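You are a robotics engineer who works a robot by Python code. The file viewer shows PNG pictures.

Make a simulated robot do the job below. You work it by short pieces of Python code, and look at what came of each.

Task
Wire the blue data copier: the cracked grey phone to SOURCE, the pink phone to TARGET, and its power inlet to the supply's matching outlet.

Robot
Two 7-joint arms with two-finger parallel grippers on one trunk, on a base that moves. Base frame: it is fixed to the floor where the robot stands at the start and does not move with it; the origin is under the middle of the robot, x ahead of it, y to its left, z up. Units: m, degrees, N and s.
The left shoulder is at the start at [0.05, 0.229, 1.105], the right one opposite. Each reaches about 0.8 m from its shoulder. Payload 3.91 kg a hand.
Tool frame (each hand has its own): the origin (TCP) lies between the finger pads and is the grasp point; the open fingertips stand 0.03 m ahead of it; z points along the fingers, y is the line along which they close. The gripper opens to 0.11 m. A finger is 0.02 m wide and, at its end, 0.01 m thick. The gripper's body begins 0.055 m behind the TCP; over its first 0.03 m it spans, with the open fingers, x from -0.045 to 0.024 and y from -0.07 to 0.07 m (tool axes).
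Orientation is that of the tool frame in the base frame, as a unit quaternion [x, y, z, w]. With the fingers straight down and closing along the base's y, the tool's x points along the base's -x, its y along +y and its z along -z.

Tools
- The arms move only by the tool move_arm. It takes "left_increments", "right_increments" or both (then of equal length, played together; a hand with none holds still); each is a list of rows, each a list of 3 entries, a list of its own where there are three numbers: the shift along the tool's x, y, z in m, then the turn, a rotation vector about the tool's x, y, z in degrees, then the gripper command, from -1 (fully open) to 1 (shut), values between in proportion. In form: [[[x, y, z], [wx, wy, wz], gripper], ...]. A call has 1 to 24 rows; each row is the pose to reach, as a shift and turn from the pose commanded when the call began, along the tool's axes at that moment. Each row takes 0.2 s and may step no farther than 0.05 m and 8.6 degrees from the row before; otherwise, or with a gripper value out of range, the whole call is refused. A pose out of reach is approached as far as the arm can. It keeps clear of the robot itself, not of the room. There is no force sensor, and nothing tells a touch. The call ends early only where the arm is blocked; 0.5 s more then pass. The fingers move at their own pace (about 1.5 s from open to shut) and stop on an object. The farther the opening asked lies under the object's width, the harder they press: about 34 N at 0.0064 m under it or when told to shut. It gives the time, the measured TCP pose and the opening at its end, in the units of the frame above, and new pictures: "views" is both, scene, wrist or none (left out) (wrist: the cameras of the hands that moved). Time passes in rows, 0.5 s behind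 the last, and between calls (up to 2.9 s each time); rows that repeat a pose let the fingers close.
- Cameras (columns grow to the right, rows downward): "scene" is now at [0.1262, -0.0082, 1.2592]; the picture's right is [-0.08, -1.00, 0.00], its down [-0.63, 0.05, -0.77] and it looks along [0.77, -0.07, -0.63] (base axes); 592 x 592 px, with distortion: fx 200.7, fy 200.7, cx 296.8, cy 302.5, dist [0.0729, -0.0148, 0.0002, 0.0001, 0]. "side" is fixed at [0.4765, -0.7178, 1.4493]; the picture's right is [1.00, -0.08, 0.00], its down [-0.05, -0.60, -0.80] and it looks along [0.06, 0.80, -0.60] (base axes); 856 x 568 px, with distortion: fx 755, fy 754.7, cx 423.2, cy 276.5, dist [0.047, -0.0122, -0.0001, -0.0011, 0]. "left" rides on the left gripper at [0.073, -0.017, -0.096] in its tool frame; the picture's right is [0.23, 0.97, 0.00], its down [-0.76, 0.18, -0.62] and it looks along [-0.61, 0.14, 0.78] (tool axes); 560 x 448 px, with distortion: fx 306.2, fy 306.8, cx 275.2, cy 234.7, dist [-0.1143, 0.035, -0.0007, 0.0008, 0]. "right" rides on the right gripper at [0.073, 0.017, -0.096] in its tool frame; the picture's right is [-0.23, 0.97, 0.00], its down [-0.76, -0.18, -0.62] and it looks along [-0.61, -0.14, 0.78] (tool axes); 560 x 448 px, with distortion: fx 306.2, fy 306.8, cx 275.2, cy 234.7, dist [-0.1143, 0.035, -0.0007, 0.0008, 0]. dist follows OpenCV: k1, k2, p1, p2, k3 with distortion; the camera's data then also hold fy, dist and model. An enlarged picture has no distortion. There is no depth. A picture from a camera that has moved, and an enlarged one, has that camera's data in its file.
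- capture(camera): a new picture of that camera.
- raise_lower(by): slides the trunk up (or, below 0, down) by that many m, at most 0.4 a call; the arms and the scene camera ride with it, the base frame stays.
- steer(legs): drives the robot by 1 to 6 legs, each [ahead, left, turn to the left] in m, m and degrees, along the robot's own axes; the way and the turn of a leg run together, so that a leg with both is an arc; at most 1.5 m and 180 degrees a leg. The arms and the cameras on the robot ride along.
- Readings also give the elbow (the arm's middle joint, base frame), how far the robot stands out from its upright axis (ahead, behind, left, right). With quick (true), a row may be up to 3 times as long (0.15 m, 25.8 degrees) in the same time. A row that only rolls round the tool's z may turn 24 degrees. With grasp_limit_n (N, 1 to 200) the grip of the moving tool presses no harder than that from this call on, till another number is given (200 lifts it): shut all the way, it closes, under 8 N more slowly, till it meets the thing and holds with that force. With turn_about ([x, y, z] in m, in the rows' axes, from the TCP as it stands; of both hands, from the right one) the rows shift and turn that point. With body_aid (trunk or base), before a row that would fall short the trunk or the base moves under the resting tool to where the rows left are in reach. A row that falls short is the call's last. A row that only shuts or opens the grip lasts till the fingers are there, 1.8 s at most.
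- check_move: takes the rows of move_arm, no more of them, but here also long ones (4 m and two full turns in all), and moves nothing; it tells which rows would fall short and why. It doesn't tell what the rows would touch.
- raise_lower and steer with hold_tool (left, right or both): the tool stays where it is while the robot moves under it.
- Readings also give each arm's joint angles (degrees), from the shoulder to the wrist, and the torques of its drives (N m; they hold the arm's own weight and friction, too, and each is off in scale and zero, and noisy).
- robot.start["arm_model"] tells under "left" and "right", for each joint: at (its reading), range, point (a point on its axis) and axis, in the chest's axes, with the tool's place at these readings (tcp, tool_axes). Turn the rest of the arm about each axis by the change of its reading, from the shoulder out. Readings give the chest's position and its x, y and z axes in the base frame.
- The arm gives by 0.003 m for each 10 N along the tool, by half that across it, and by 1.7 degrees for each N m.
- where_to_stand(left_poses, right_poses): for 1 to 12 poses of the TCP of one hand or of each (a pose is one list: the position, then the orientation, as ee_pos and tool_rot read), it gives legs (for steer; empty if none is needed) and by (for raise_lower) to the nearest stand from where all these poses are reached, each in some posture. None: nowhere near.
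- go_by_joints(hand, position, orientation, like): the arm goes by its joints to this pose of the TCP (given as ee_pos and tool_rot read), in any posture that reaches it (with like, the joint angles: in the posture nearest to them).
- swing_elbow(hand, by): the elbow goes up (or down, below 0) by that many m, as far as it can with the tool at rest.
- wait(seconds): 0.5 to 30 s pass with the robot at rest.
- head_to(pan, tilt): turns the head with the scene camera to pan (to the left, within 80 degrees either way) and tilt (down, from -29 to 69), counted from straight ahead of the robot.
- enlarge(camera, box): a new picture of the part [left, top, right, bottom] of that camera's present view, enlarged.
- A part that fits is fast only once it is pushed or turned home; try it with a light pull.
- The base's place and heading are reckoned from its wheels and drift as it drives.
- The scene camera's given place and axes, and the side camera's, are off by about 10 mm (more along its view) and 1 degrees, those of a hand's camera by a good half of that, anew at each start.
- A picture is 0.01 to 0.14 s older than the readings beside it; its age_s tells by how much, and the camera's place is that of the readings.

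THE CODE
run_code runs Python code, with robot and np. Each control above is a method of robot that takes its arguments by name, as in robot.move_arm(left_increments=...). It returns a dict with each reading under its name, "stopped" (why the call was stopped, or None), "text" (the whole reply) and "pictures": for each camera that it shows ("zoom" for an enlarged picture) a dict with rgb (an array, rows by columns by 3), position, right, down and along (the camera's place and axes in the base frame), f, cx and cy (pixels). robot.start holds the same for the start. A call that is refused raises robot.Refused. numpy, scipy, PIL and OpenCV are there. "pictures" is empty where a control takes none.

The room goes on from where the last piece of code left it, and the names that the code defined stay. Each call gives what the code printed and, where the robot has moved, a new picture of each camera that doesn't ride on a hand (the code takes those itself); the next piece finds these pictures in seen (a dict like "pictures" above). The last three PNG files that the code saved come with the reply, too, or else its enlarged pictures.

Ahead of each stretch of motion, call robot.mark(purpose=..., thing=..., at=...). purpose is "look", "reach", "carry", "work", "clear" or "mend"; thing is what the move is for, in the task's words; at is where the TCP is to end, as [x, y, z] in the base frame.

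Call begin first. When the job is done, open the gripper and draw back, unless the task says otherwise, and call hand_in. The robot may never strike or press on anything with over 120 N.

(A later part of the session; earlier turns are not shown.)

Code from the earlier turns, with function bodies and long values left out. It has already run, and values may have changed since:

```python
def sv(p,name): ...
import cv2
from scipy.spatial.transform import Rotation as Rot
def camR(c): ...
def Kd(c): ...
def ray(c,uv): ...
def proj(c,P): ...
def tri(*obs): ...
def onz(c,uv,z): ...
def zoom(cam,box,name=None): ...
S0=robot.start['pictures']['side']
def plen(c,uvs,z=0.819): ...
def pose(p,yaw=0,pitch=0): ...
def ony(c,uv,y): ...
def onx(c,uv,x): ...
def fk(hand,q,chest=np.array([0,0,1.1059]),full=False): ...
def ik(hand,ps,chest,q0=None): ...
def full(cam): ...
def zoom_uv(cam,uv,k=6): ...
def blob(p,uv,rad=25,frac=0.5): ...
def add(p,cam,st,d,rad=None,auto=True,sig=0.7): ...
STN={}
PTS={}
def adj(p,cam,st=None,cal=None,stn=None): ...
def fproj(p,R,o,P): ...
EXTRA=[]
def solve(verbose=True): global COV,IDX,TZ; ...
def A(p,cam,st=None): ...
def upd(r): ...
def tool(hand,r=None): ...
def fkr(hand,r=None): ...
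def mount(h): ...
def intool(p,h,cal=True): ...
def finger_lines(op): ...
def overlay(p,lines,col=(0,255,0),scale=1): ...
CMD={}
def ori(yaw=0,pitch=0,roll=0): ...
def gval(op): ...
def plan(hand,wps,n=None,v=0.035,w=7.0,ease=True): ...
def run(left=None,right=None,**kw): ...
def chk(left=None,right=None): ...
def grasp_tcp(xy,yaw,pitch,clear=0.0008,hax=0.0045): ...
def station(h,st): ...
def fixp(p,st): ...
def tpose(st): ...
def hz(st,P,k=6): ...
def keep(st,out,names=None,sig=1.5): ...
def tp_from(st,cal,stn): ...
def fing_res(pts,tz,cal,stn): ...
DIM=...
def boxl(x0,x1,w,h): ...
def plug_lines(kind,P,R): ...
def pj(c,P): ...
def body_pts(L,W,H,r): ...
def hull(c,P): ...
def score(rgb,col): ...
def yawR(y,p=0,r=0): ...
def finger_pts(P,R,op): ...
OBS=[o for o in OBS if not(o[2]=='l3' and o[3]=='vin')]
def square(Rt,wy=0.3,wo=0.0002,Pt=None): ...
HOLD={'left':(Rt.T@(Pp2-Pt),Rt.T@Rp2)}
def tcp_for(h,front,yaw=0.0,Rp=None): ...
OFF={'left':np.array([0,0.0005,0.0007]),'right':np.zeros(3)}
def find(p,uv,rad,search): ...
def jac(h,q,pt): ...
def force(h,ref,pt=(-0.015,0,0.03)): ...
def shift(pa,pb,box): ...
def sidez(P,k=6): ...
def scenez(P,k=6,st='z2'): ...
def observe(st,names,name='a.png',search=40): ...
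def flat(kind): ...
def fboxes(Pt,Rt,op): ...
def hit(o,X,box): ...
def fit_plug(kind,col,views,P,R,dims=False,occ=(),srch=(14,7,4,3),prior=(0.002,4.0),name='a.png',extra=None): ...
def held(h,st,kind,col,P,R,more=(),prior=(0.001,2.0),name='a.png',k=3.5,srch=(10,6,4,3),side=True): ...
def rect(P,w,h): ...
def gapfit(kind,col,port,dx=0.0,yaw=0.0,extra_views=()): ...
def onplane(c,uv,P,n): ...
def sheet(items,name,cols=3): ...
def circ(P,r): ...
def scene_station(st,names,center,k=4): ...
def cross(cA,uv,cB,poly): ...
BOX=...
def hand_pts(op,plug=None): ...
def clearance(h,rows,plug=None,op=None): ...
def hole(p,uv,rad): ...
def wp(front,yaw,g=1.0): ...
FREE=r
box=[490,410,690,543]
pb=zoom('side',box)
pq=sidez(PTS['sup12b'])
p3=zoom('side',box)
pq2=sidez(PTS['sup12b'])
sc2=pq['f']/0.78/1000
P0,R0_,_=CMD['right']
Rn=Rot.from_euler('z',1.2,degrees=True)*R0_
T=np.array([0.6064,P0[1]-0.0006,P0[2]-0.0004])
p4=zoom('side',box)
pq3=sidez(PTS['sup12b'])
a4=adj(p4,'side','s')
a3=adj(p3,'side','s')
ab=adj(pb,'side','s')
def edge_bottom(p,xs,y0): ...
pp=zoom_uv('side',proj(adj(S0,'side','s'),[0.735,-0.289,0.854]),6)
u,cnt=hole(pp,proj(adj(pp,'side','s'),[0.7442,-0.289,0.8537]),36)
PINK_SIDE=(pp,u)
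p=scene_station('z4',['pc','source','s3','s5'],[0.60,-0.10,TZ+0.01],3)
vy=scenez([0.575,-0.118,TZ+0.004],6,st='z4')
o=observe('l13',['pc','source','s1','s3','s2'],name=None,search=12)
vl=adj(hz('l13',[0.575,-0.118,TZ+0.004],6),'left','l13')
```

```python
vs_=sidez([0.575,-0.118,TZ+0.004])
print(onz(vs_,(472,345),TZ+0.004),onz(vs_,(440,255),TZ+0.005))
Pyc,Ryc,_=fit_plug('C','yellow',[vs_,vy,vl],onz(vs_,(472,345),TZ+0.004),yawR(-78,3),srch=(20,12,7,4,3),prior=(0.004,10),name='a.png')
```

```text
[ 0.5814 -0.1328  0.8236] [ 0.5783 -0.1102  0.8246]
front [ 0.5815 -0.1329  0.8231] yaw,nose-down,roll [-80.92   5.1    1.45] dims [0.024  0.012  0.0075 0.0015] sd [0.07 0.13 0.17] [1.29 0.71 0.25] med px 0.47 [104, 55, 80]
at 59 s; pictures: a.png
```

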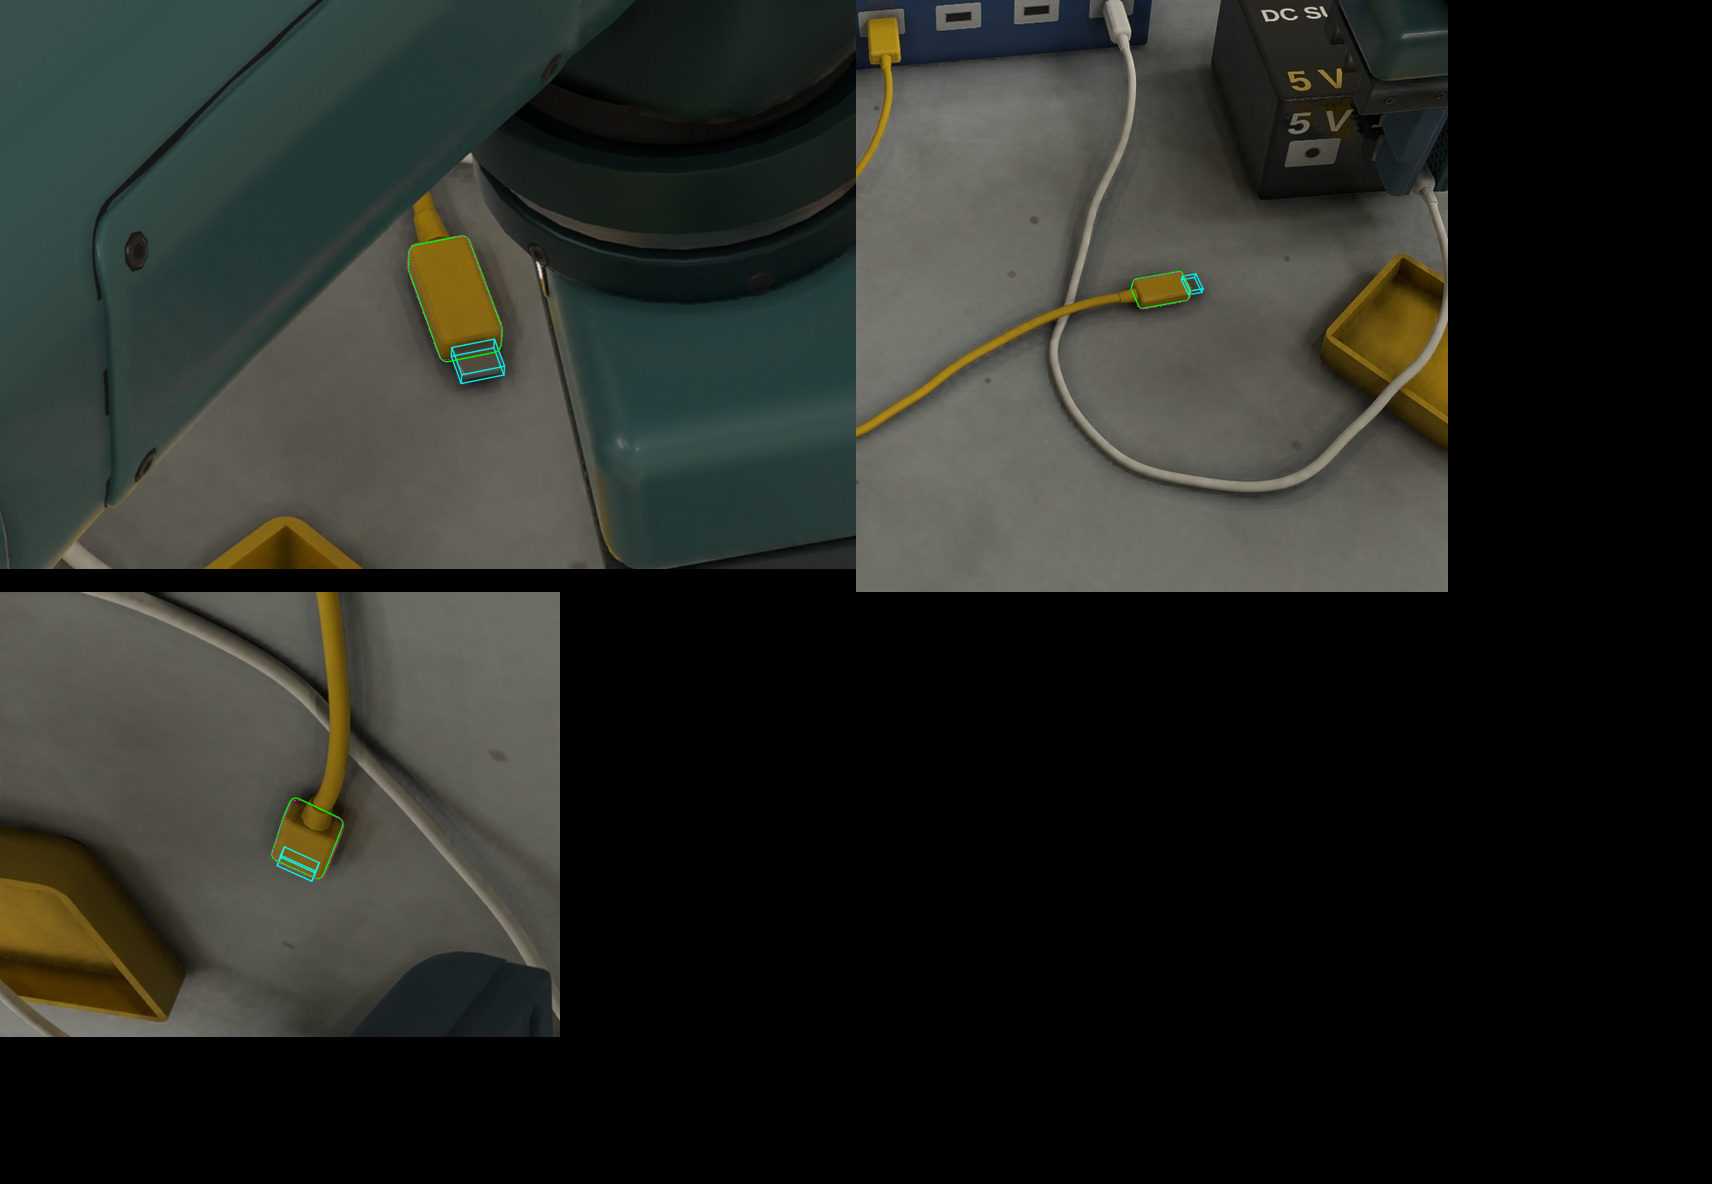

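```python
BOX['supply']=([0.626,-0.266,TZ],[0.728,-0.1795,0.8887]); BOX['wplug']=([0.59,-0.25,0.848],[0.626,-0.237,0.8595])
P0,R0_,_=CMD['right']
robot.mark(purpose='clear',thing="white plug in the supply",at=list(map(float,P0+[0,0,0.02])))
rel=list(map(float,R0_.inv().apply([0.0014,0,0])))
r=run(right=[[rel,[0,0,0],1.0],[rel,[0,0,0],gval(0.02)]])
OFF['right']=np.array([-0.0012,0.0005,0.0014])
xy=(Pyc+Ryc@[-0.0142,0,0])[:2]
G,RG=grasp_tcp(xy,-81,0,clear=0.0006,hax=0.005); G=G-OFF['right']; print(G)
P0,R0_,_=CMD['right']; g=gval(0.023)
rows=plan('right',[(P0+[-0.006,0,0.02],R0_,gval(0.02)),(np.array([0.588,-0.20,0.912]),ori(-30,5),g),(G+[0,-0.004,0.034],ori(-76,0.5),g),(G+[0,0,0.016],RG,g),(G,RG,g)],v=0.02,w=7.0)
print(len(rows)); clearance('right',rows); chk(right=rows)
robot.mark(purpose='reach',thing="yellow cable's USB-C plug",at=list(map(float,G)))
r=run(right=rows)
c=station('right','r14'); sv(c,'c.png')
o1=observe('r14',['s3','s5','s4','s1'],name='b.png',search=30)
sheet([hz('r14',Pyc+Ryc@[-0.012,0,0],3),sidez(Pyc)],'a.png')
```

```text
right cmd [ 0.6078 -0.2448  0.8794] err mm [-1.5 -0.2  1.1] deg [ 0.02  0.02 -0.01] open 0.0201 
  q [85.1, 51.8, -92.5, 101.8, -99.9, 79.5, -130.3] tau [8.85, 0.42, 6.06, 1.23, -0.12, -0.11, -0.07] elbow [0.3783, -0.4632, 1.0994]
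[ 0.5805 -0.1194  0.8488]
17
clearance {'supply': (0.0055, 0), 'copier': (0.0933, 16), 'pinkcr': (0.1185, 0), 'tray': (0.0219, 0), 'wplug': (0.0026, 1)}
every row is in reach
right cmd [ 0.5805 -0.1194  0.8488] err mm [-0.8  1.1  1.2] deg [-0.16 -0.01  0.08] open 0.0228 
  q [81.6, 32.9, -92.4, 97.8, -98.0, 84.1, -33.6] tau [9.6, -0.22, 5.95, 1.45, -0.01, -0.05, -0.15] elbow [0.4396, -0.3843, 1.0755]
r14 read-cmd [-0.8  1.1  1.2] fk-cmd [-1.8  0.   2.3] cam-cmd [-0.5  0.1 -0.2] rot [-0.14 -0.03  0.08]
s3 pred-found mm [ 0.86 -0.39] 3170
s5 pred-found mm [ 0.49 -0.66] 336
s4 pred-found mm [ 0.74 -0.86] 907
s1 not in view
at 63 s; pictures: scene, side, c.png, b.png, a.png
```

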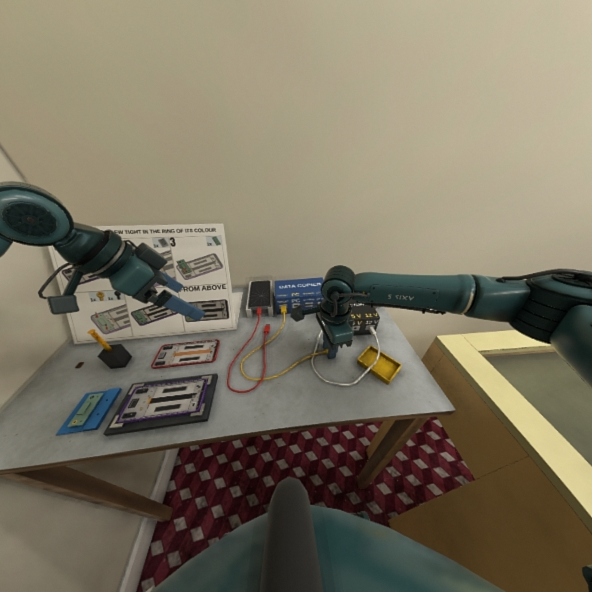

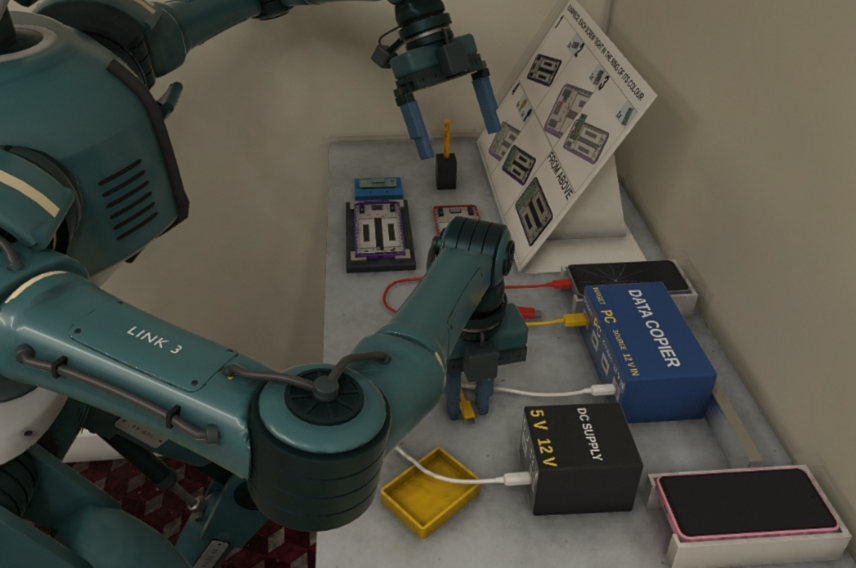

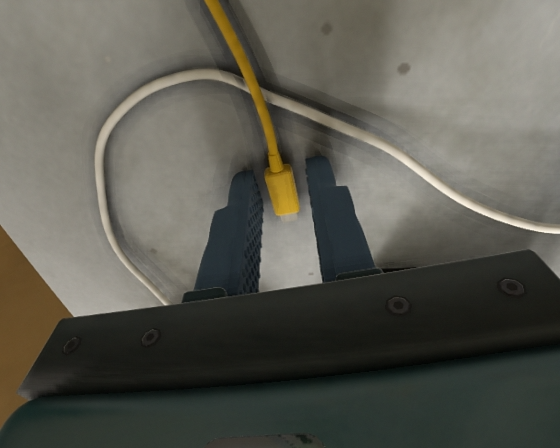

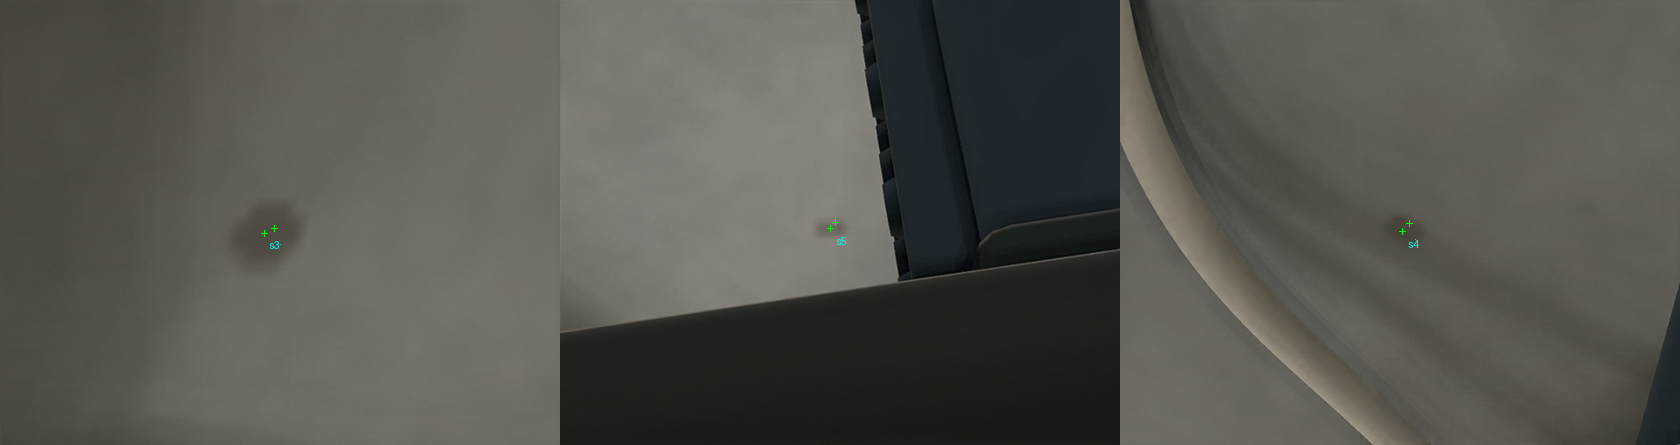

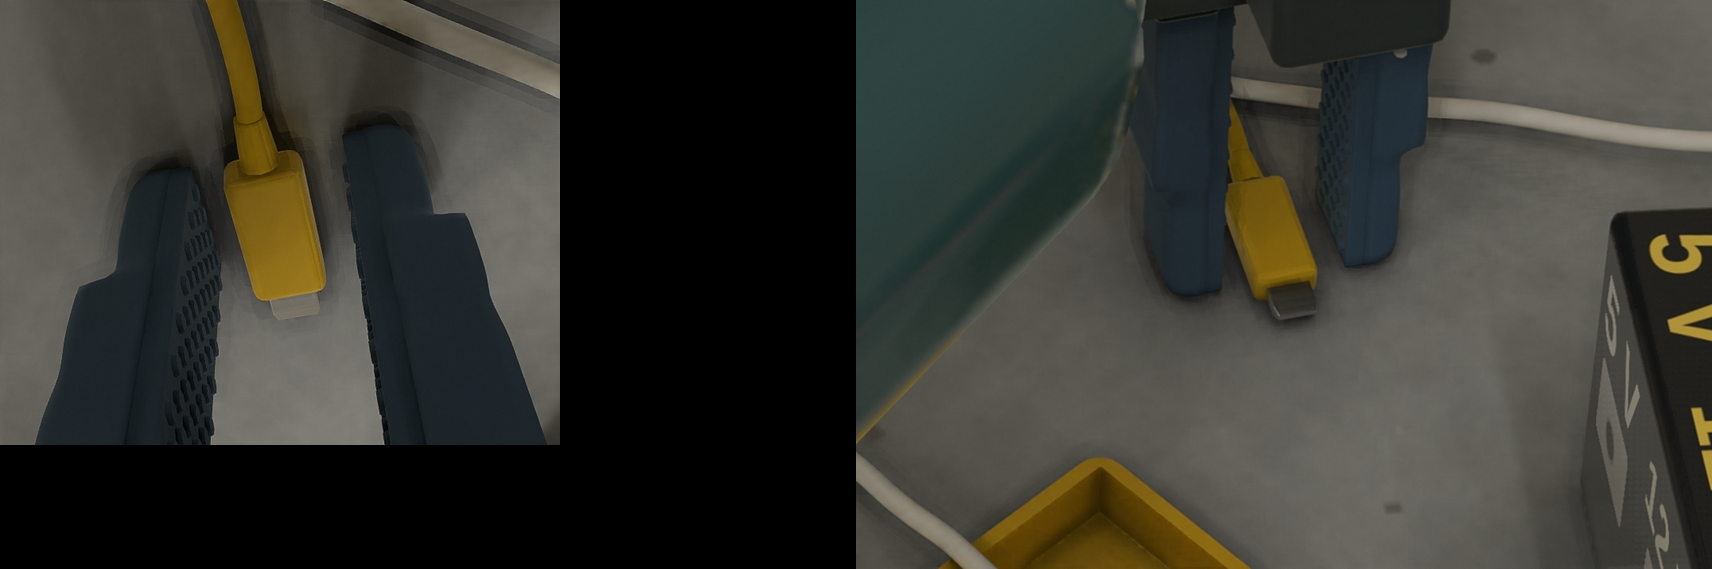

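```python
keep('r14',o1); solve(False); Pt,Rt=tpose('r14'); print('plug in tool before',Rt.T@(Pyc-Pt),Pt-CMD['right'][0],Pt[2]-0.03-TZ)
t_=Rt.T@(Pyc-Pt); dx=0.0142+t_[0]; sh=[float(dx) if dx>0.0005 else 0.0,0,0]
r=run(right=[[sh,[0,0,0],1.0]]+[[sh,[0,0,0],1.0]]*(2 if sh[0] else 0))
c=station('right','r15')
o1=observe('r15',['s3','s4'],name=None,search=30); keep('r15',o1); solve(False)
Pq,Rq,HOLD['right'],vs=held('right','r15','C','yellow',Pyc,Ryc,name='a.png')
```

```text
plug in tool before [-0.0141 -0.0006  0.0265] [-0.0006  0.0006  0.0007] -0.00017859699067357404
right cmd [ 0.5805 -0.1194  0.8488] err mm [-0.8  1.2  1.3] deg [-0.07 -0.09  0.24] open 0.0112 
  q [81.6, 32.8, -92.4, 97.8, -98.1, 84.1, -33.6] tau [9.59, -0.16, 5.94, 1.31, 0.0, 0.01, -0.11] elbow [0.4396, -0.3843, 1.0755]
r15 read-cmd [-0.8  1.2  1.3] fk-cmd [-1.7  0.7  2.3] cam-cmd [-0.5  0.1 -0.1] rot [-0.12 -0.09  0.18]
s3 pred-found mm [ 0.53 -0.04] 3130
s4 pred-found mm [ 0.44 -0.58] 916
front [ 0.5824 -0.1326  0.8237] yaw,nose-down,roll [-80.73   4.34   0.12] dims [0.024  0.012  0.0075 0.0015] sd [0.11 0.1  0.17] [0.3  0.75 0.34] med px 0.4 [29, 25]
in tool [-0.0141  0.0003  0.0261] pitch 4.46 tool-cmd [-0.7  0.7  0.9]
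at 64 s; pictures: scene, side, a.png
```

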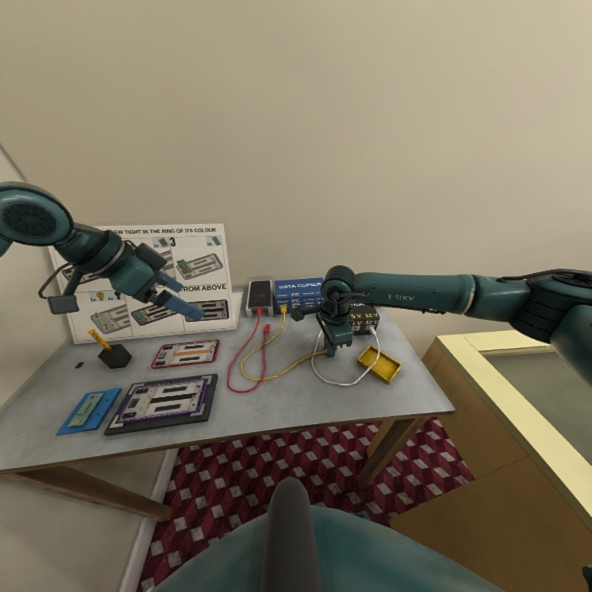

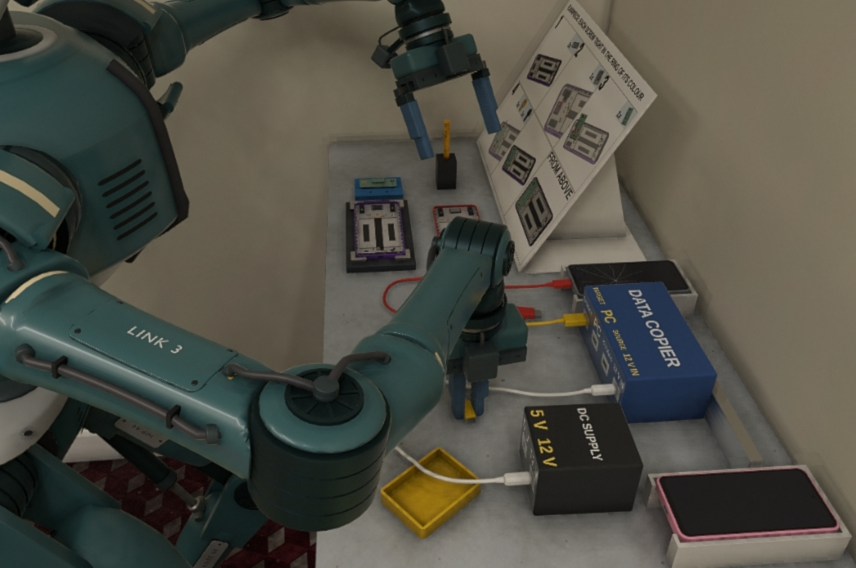

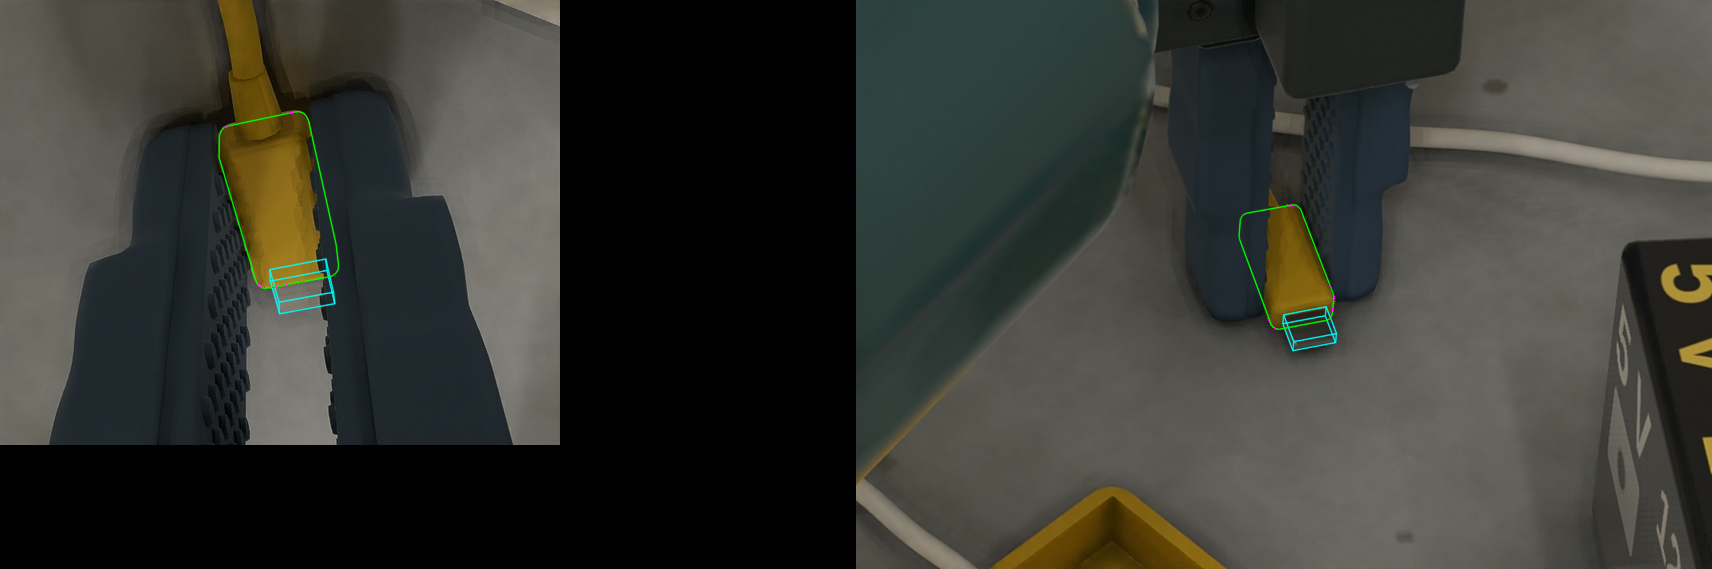

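```python
OFF['right']=np.array([-0.0003,0.0007,0.0009])
wps=[wp([0.583,-0.142,0.846],-80),wp([0.587,-0.195,0.877],-72),wp([0.598,-0.262,0.880],-50),wp([0.632,-0.298,0.874],-18),wp([0.685,-0.297,0.862],0)]
rows=plan('right',wps,v=0.017,w=6.0); print(len(rows))
clearance('right',rows,('C',HOLD['right']),0.0113); chk(right=rows)
robot.mark(purpose='carry',thing="yellow cable's USB-C plug to the pink phone",at=list(map(float,wp(PTS['pink']-[0.0135,0,0],0)[0])))
r=run(right=rows); FREE=r
c=station('right','r16'); 
sheet([scenez([0.63,-0.12,TZ+0.01],3,st='z4'),c,zoom('side',[440,340,740,540]),hz('l13',[0.65,-0.05,0.83],2)],'a.png',2)
```

```text
22
clearance {'supply': (0.0094, 19), 'copier': (0.0926, 0), 'pinkcr': (0.0476, 21), 'tray': (0.0249, 4), 'wplug': (0.0139, 13)}
every row is in reach
right cmd [ 0.6692 -0.298   0.886 ] err mm [0.5 0.3 0.8] deg [ 0.13  0.33 -0.21] open 0.0112 
  q [86.5, 47.3, -92.0, 80.4, -93.9, 81.6, -146.3] tau [9.78, 0.16, 5.81, 1.1, -0.11, -0.1, -0.06] elbow [0.3931, -0.446, 1.1047]
r16 read-cmd [0.5 0.3 0.8] fk-cmd [-0.2  0.2  0.7] cam-cmd [ 0.6  1.5 -0.1] rot [ 0.04  0.24 -0.17]
at 69 s; pictures: scene, side, a.png
```

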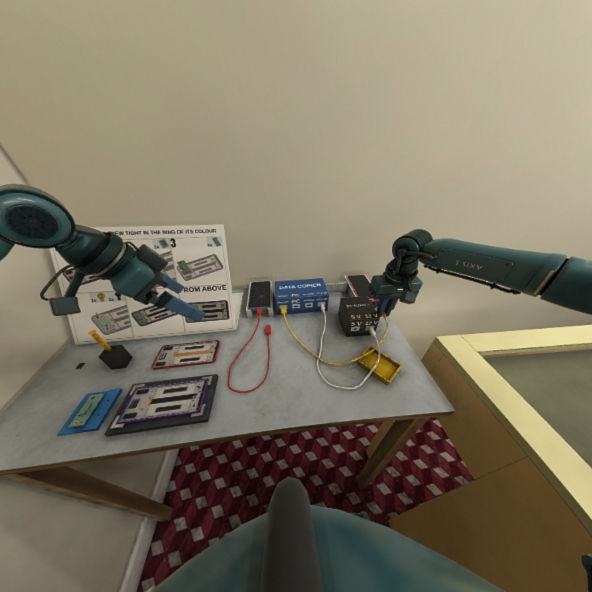

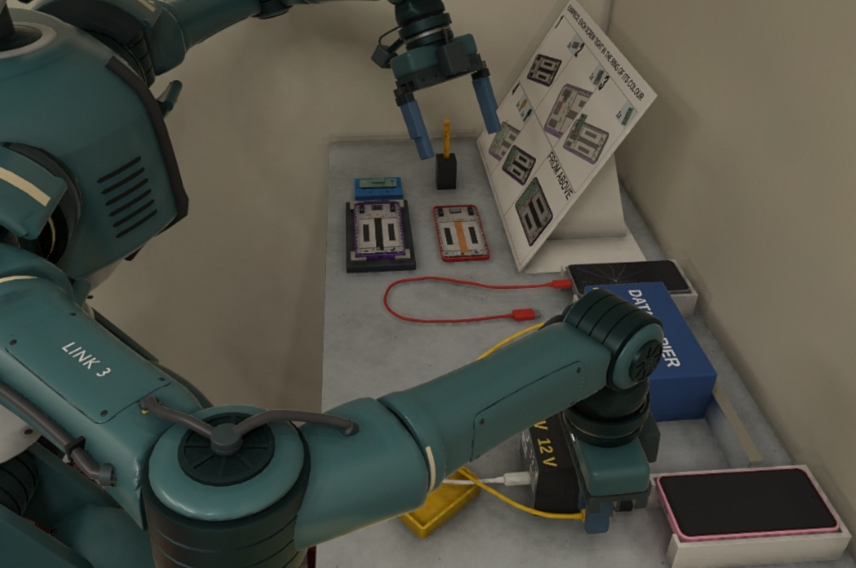

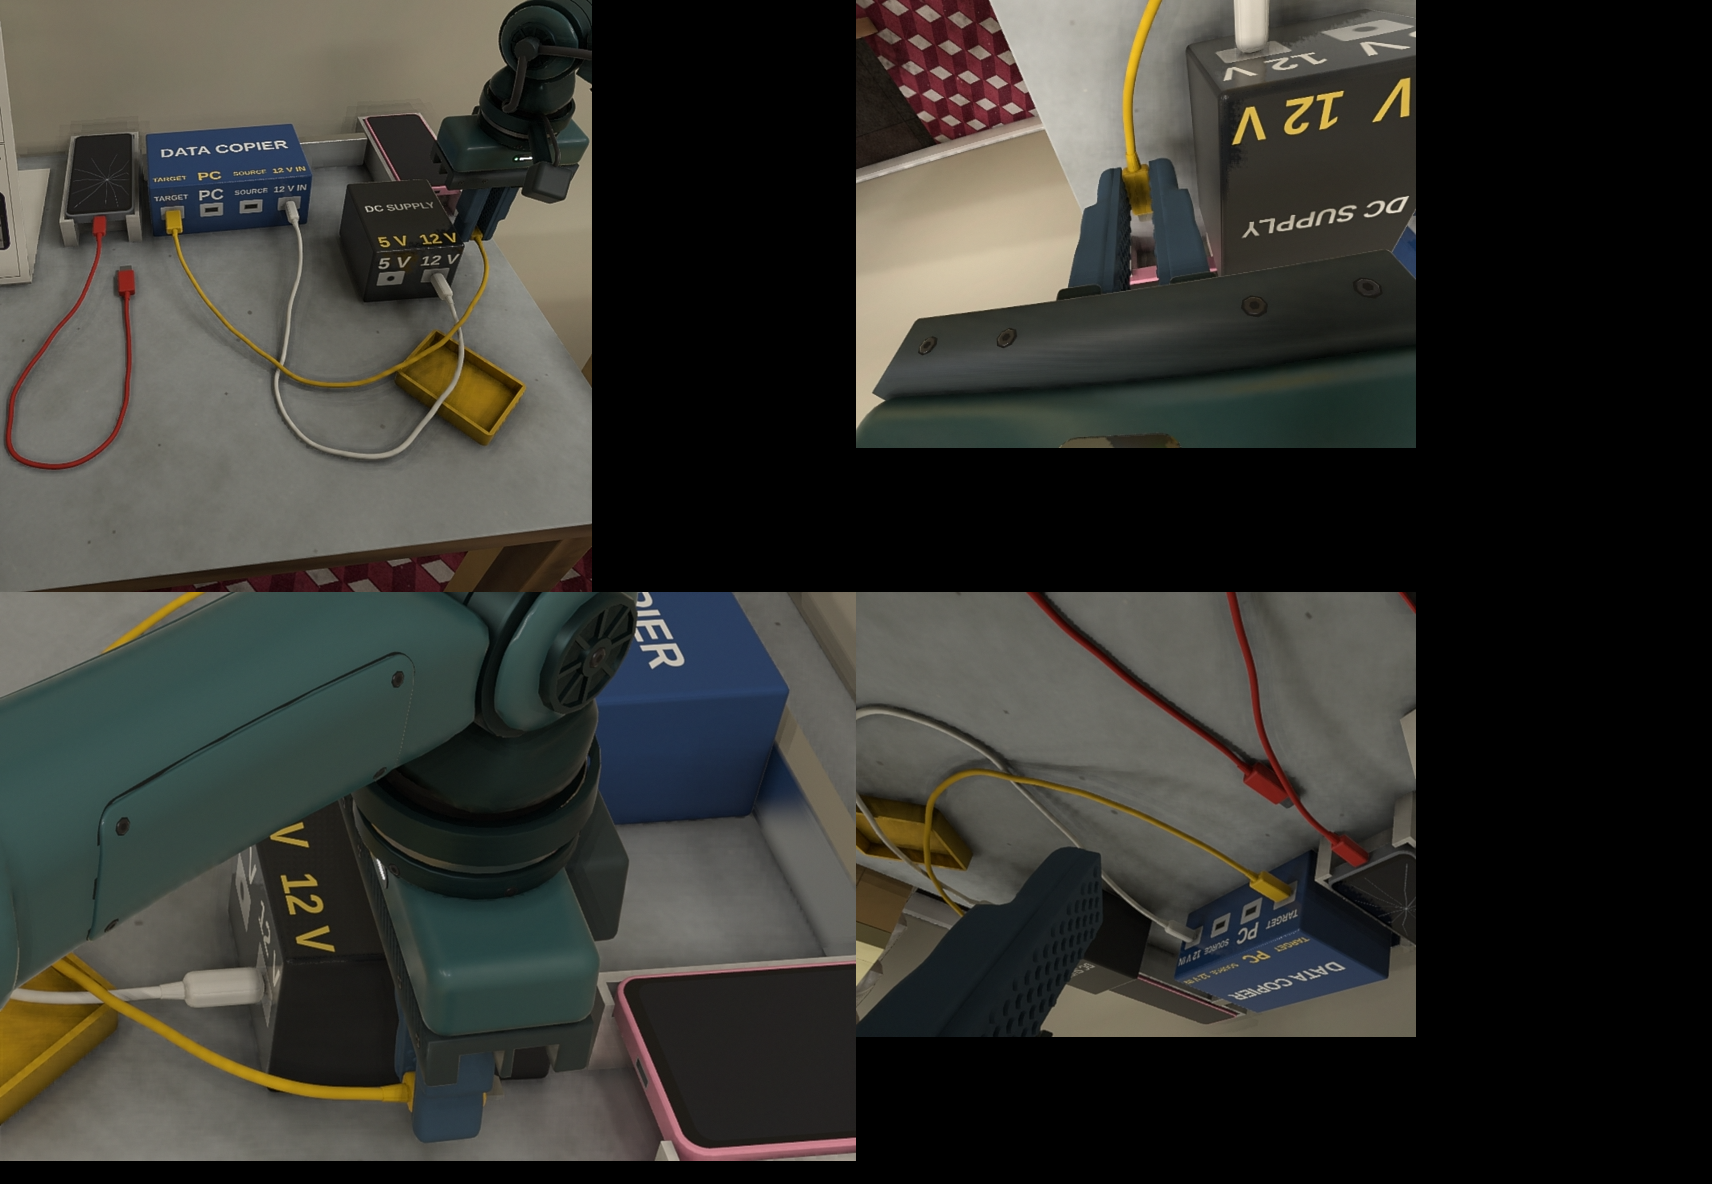

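```python
p=hz('r16',PTS['pink']); uv=proj(adj(p,'right','r16'),PTS['pink']); PK16=p
F=PTS['pink']-[DIM['C'][3]+0.007,0.0006,0]
wps=[wp([0.712,-0.2925,0.8545],0),wp(F,0)]
rows=plan('right',wps,n=6)
clearance('right',rows,('C',HOLD['right']),0.0113)
r=run(right=rows); FREE=r
c=station('right','r17')
Pt,Rt=tpose('r17'); t,M=HOLD['right']
v1=adj(hz('r17',PTS['pink']-[0.014,0,0],4),'right','r17'); v2=sidez(PTS['pink']-[0.014,0,0])
sheet([(p,{'.':uv}),c,overlay(v1,rect(PTS['pink'],0.0095,0.0043)),overlay(v2,rect(PTS['pink'],0.0095,0.0043))],'a.png',2)
```

```text
clearance {'supply': (0.0041, 5), 'copier': (0.0842, 5), 'pinkcr': (0.0023, 5), 'tray': (0.0833, 0), 'wplug': (0.0468, 0)}
right cmd [ 0.7144 -0.2911  0.8776] err mm [ 0.1 -0.6  0.5] deg [ 0.11 -0.24  0.25] open 0.0112 
  q [85.5, 38.6, -91.4, 65.3, -93.5, 80.5, -153.1] tau [10.68, 0.38, 5.56, 1.23, -0.08, -0.12, -0.07] elbow [0.424, -0.4099, 1.0954]
r17 read-cmd [ 0.1 -0.6  0.5] fk-cmd [0.3 0.1 1.2] cam-cmd [ 0.4  0.4 -0.5] rot [ 0.09 -0.23  0.23]
at 70 s; pictures: scene, side, a.png
```

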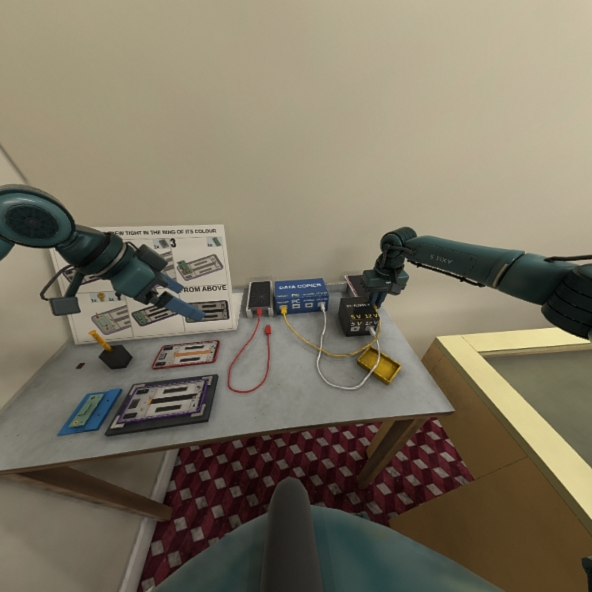

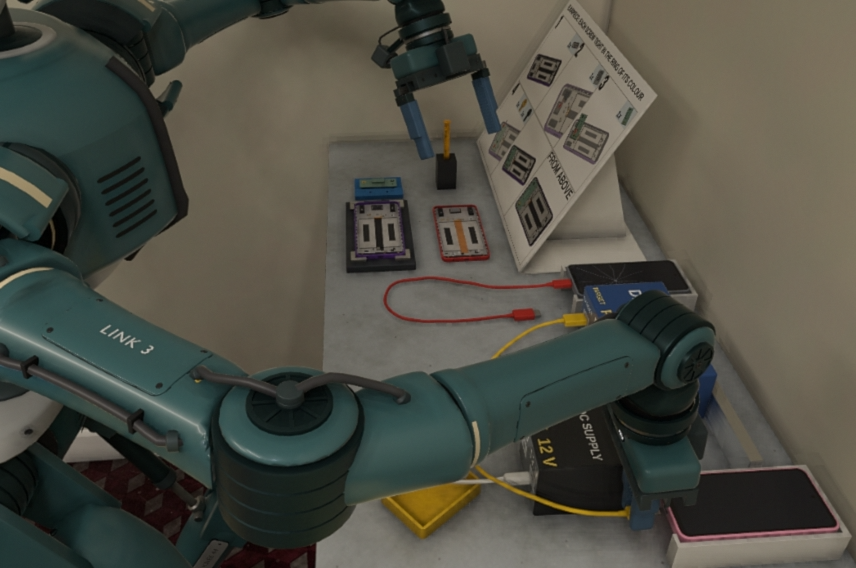

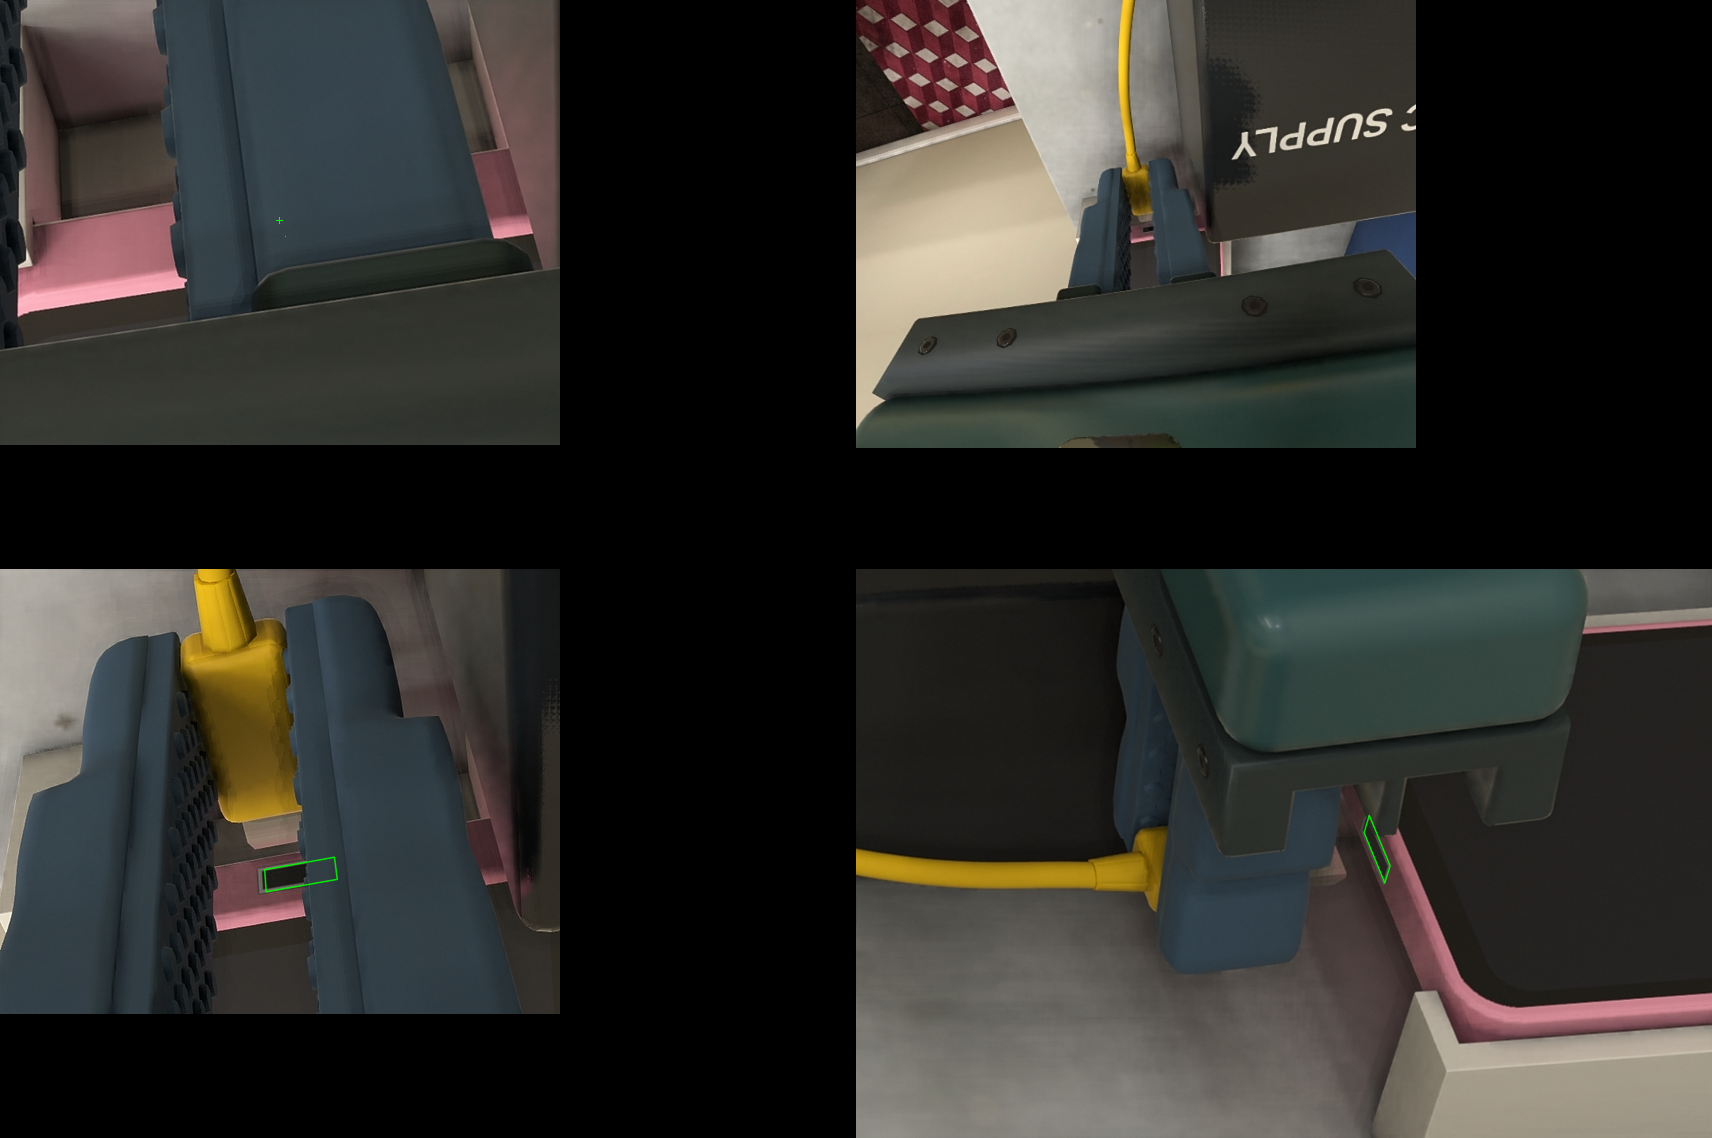

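```python
psd=zoom('side',[540,473,682,568]); asd=adj(psd,'side','s')
cw=adj(c,'right','r17'); its=[]; m={}
for n,uvw in(('s7',(244,21)),('s8',(236,191)),('s9',(189,23))):
    P=onz(cw,uvw,TZ); PTS[n]=P; pw=hz('r17',P); u,cnt=find(pw,proj(adj(pw,'right','r17'),P),30,20); its.append((pw,{n:u}))
    P=onz(adj(pw,'right','r17'),u,TZ); PTS[n]=P
    try:
        us,cnt=find(psd,proj(asd,P),14,10); print(n,P,proj(asd,P)-us,cnt); m[n]=(pw,u,us)
    except Exception as e: print(n,'no side',proj(asd,P))
p6=hz('r17',PTS['pink']-[0.004,0,0],6)
sheet(its+[p6],'a.png',2); sheet([(psd,{k:v[2] for k,v in m.items()})],'b.png')
```

```text
s7 [ 0.6524 -0.2929  0.8198] [3.8281 2.3128] 113
s8 [ 0.7357 -0.322   0.8198] [2.5949 1.1037] 184
s9 [ 0.6471 -0.3119  0.8198] [15.8734  6.1493] 922
at 70 s; pictures: a.png, b.png
```

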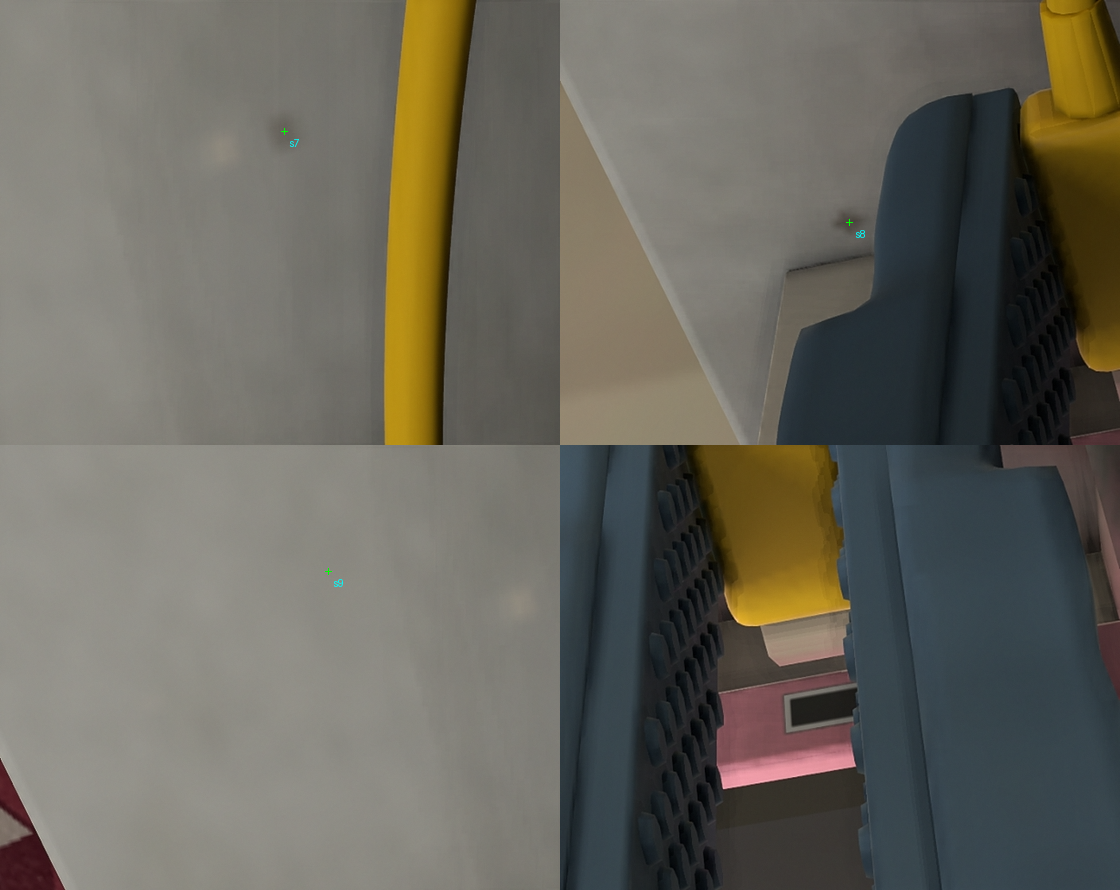

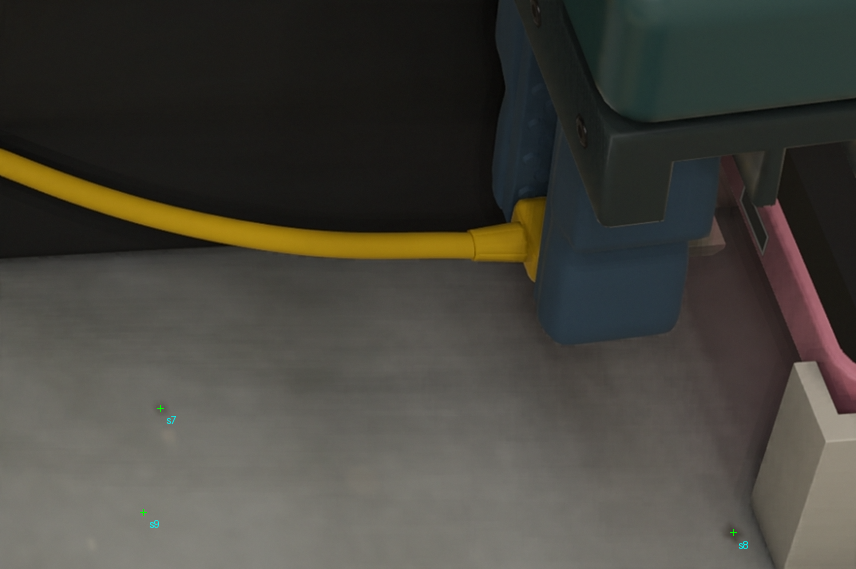

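```python
for n in('s7','s8'):
    pw,u,us=m[n]; OBS.append((pw,'right','r17',n,u,1.5)); OBS.append((psd,'side','s',n,us,1.0))
PTS.pop('s9')
OBS.append((PINK_SIDE[0],'side','s','pink',np.array([483.3,284.8]),1.0))
PTS['pinkR']=PTS['pink']-[0,0.00465,0]; OBS.append((p6,'right','r17','pinkR',np.array([231.,267.5]),1.5))
EXTRA.append(lambda pts,tz,cal,stn:list((pts['pink']-pts['pinkR']-[0,0.00465,0])/0.00008)+[(pts['pink'][2]-pts['grey'][2])/0.0004])
solve(False); print(PTS['pink'],PTS['grey'],STN['r17'])
Pt,Rt=tpose('r17'); t,M=HOLD['right']
Pq,Rq,H2,vs=held('right','r17','C','yellow',Pt+Rt@t,Rt@M,prior=(0.0007,1.5),k=5,name='b.png')
print('pred',Pt+Rt@t,'tip-port',(Pq+Rq@[DIM['C'][3],0,0]-PTS['pink'])*1000)
sheet([overlay(v,rect(PTS['pink'],0.0093,0.0037)+rect(np.array([PTS['pink'][0],*(Pq+Rq@[DIM['C'][3],0,0])[1:]]),0.0083,0.0026)) for v in vs],'a.png',2)
```

```text
[ 0.7435 -0.2895  0.8536] [0.7436 0.0698 0.8535] [ 0.0002 -0.0001 -0.0004  0.0002  0.0001  0.0001]
front [ 0.7301 -0.2906  0.8539] yaw,nose-down,roll [ 0.13 -0.32  0.05] dims [0.024  0.012  0.0075 0.0015] sd [0.46 0.27 0.5 ] [0.3  0.95 0.29] med px 0.58 [40, 4]
in tool [-0.0138  0.0001  0.0255] pitch 4.36 tool-cmd [-0.1  0.3  0.6]
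pred [ 0.7305 -0.2904  0.8534] tip-port [-6.9412 -1.0264  0.3598]
at 70 s; pictures: b.png, a.png
```

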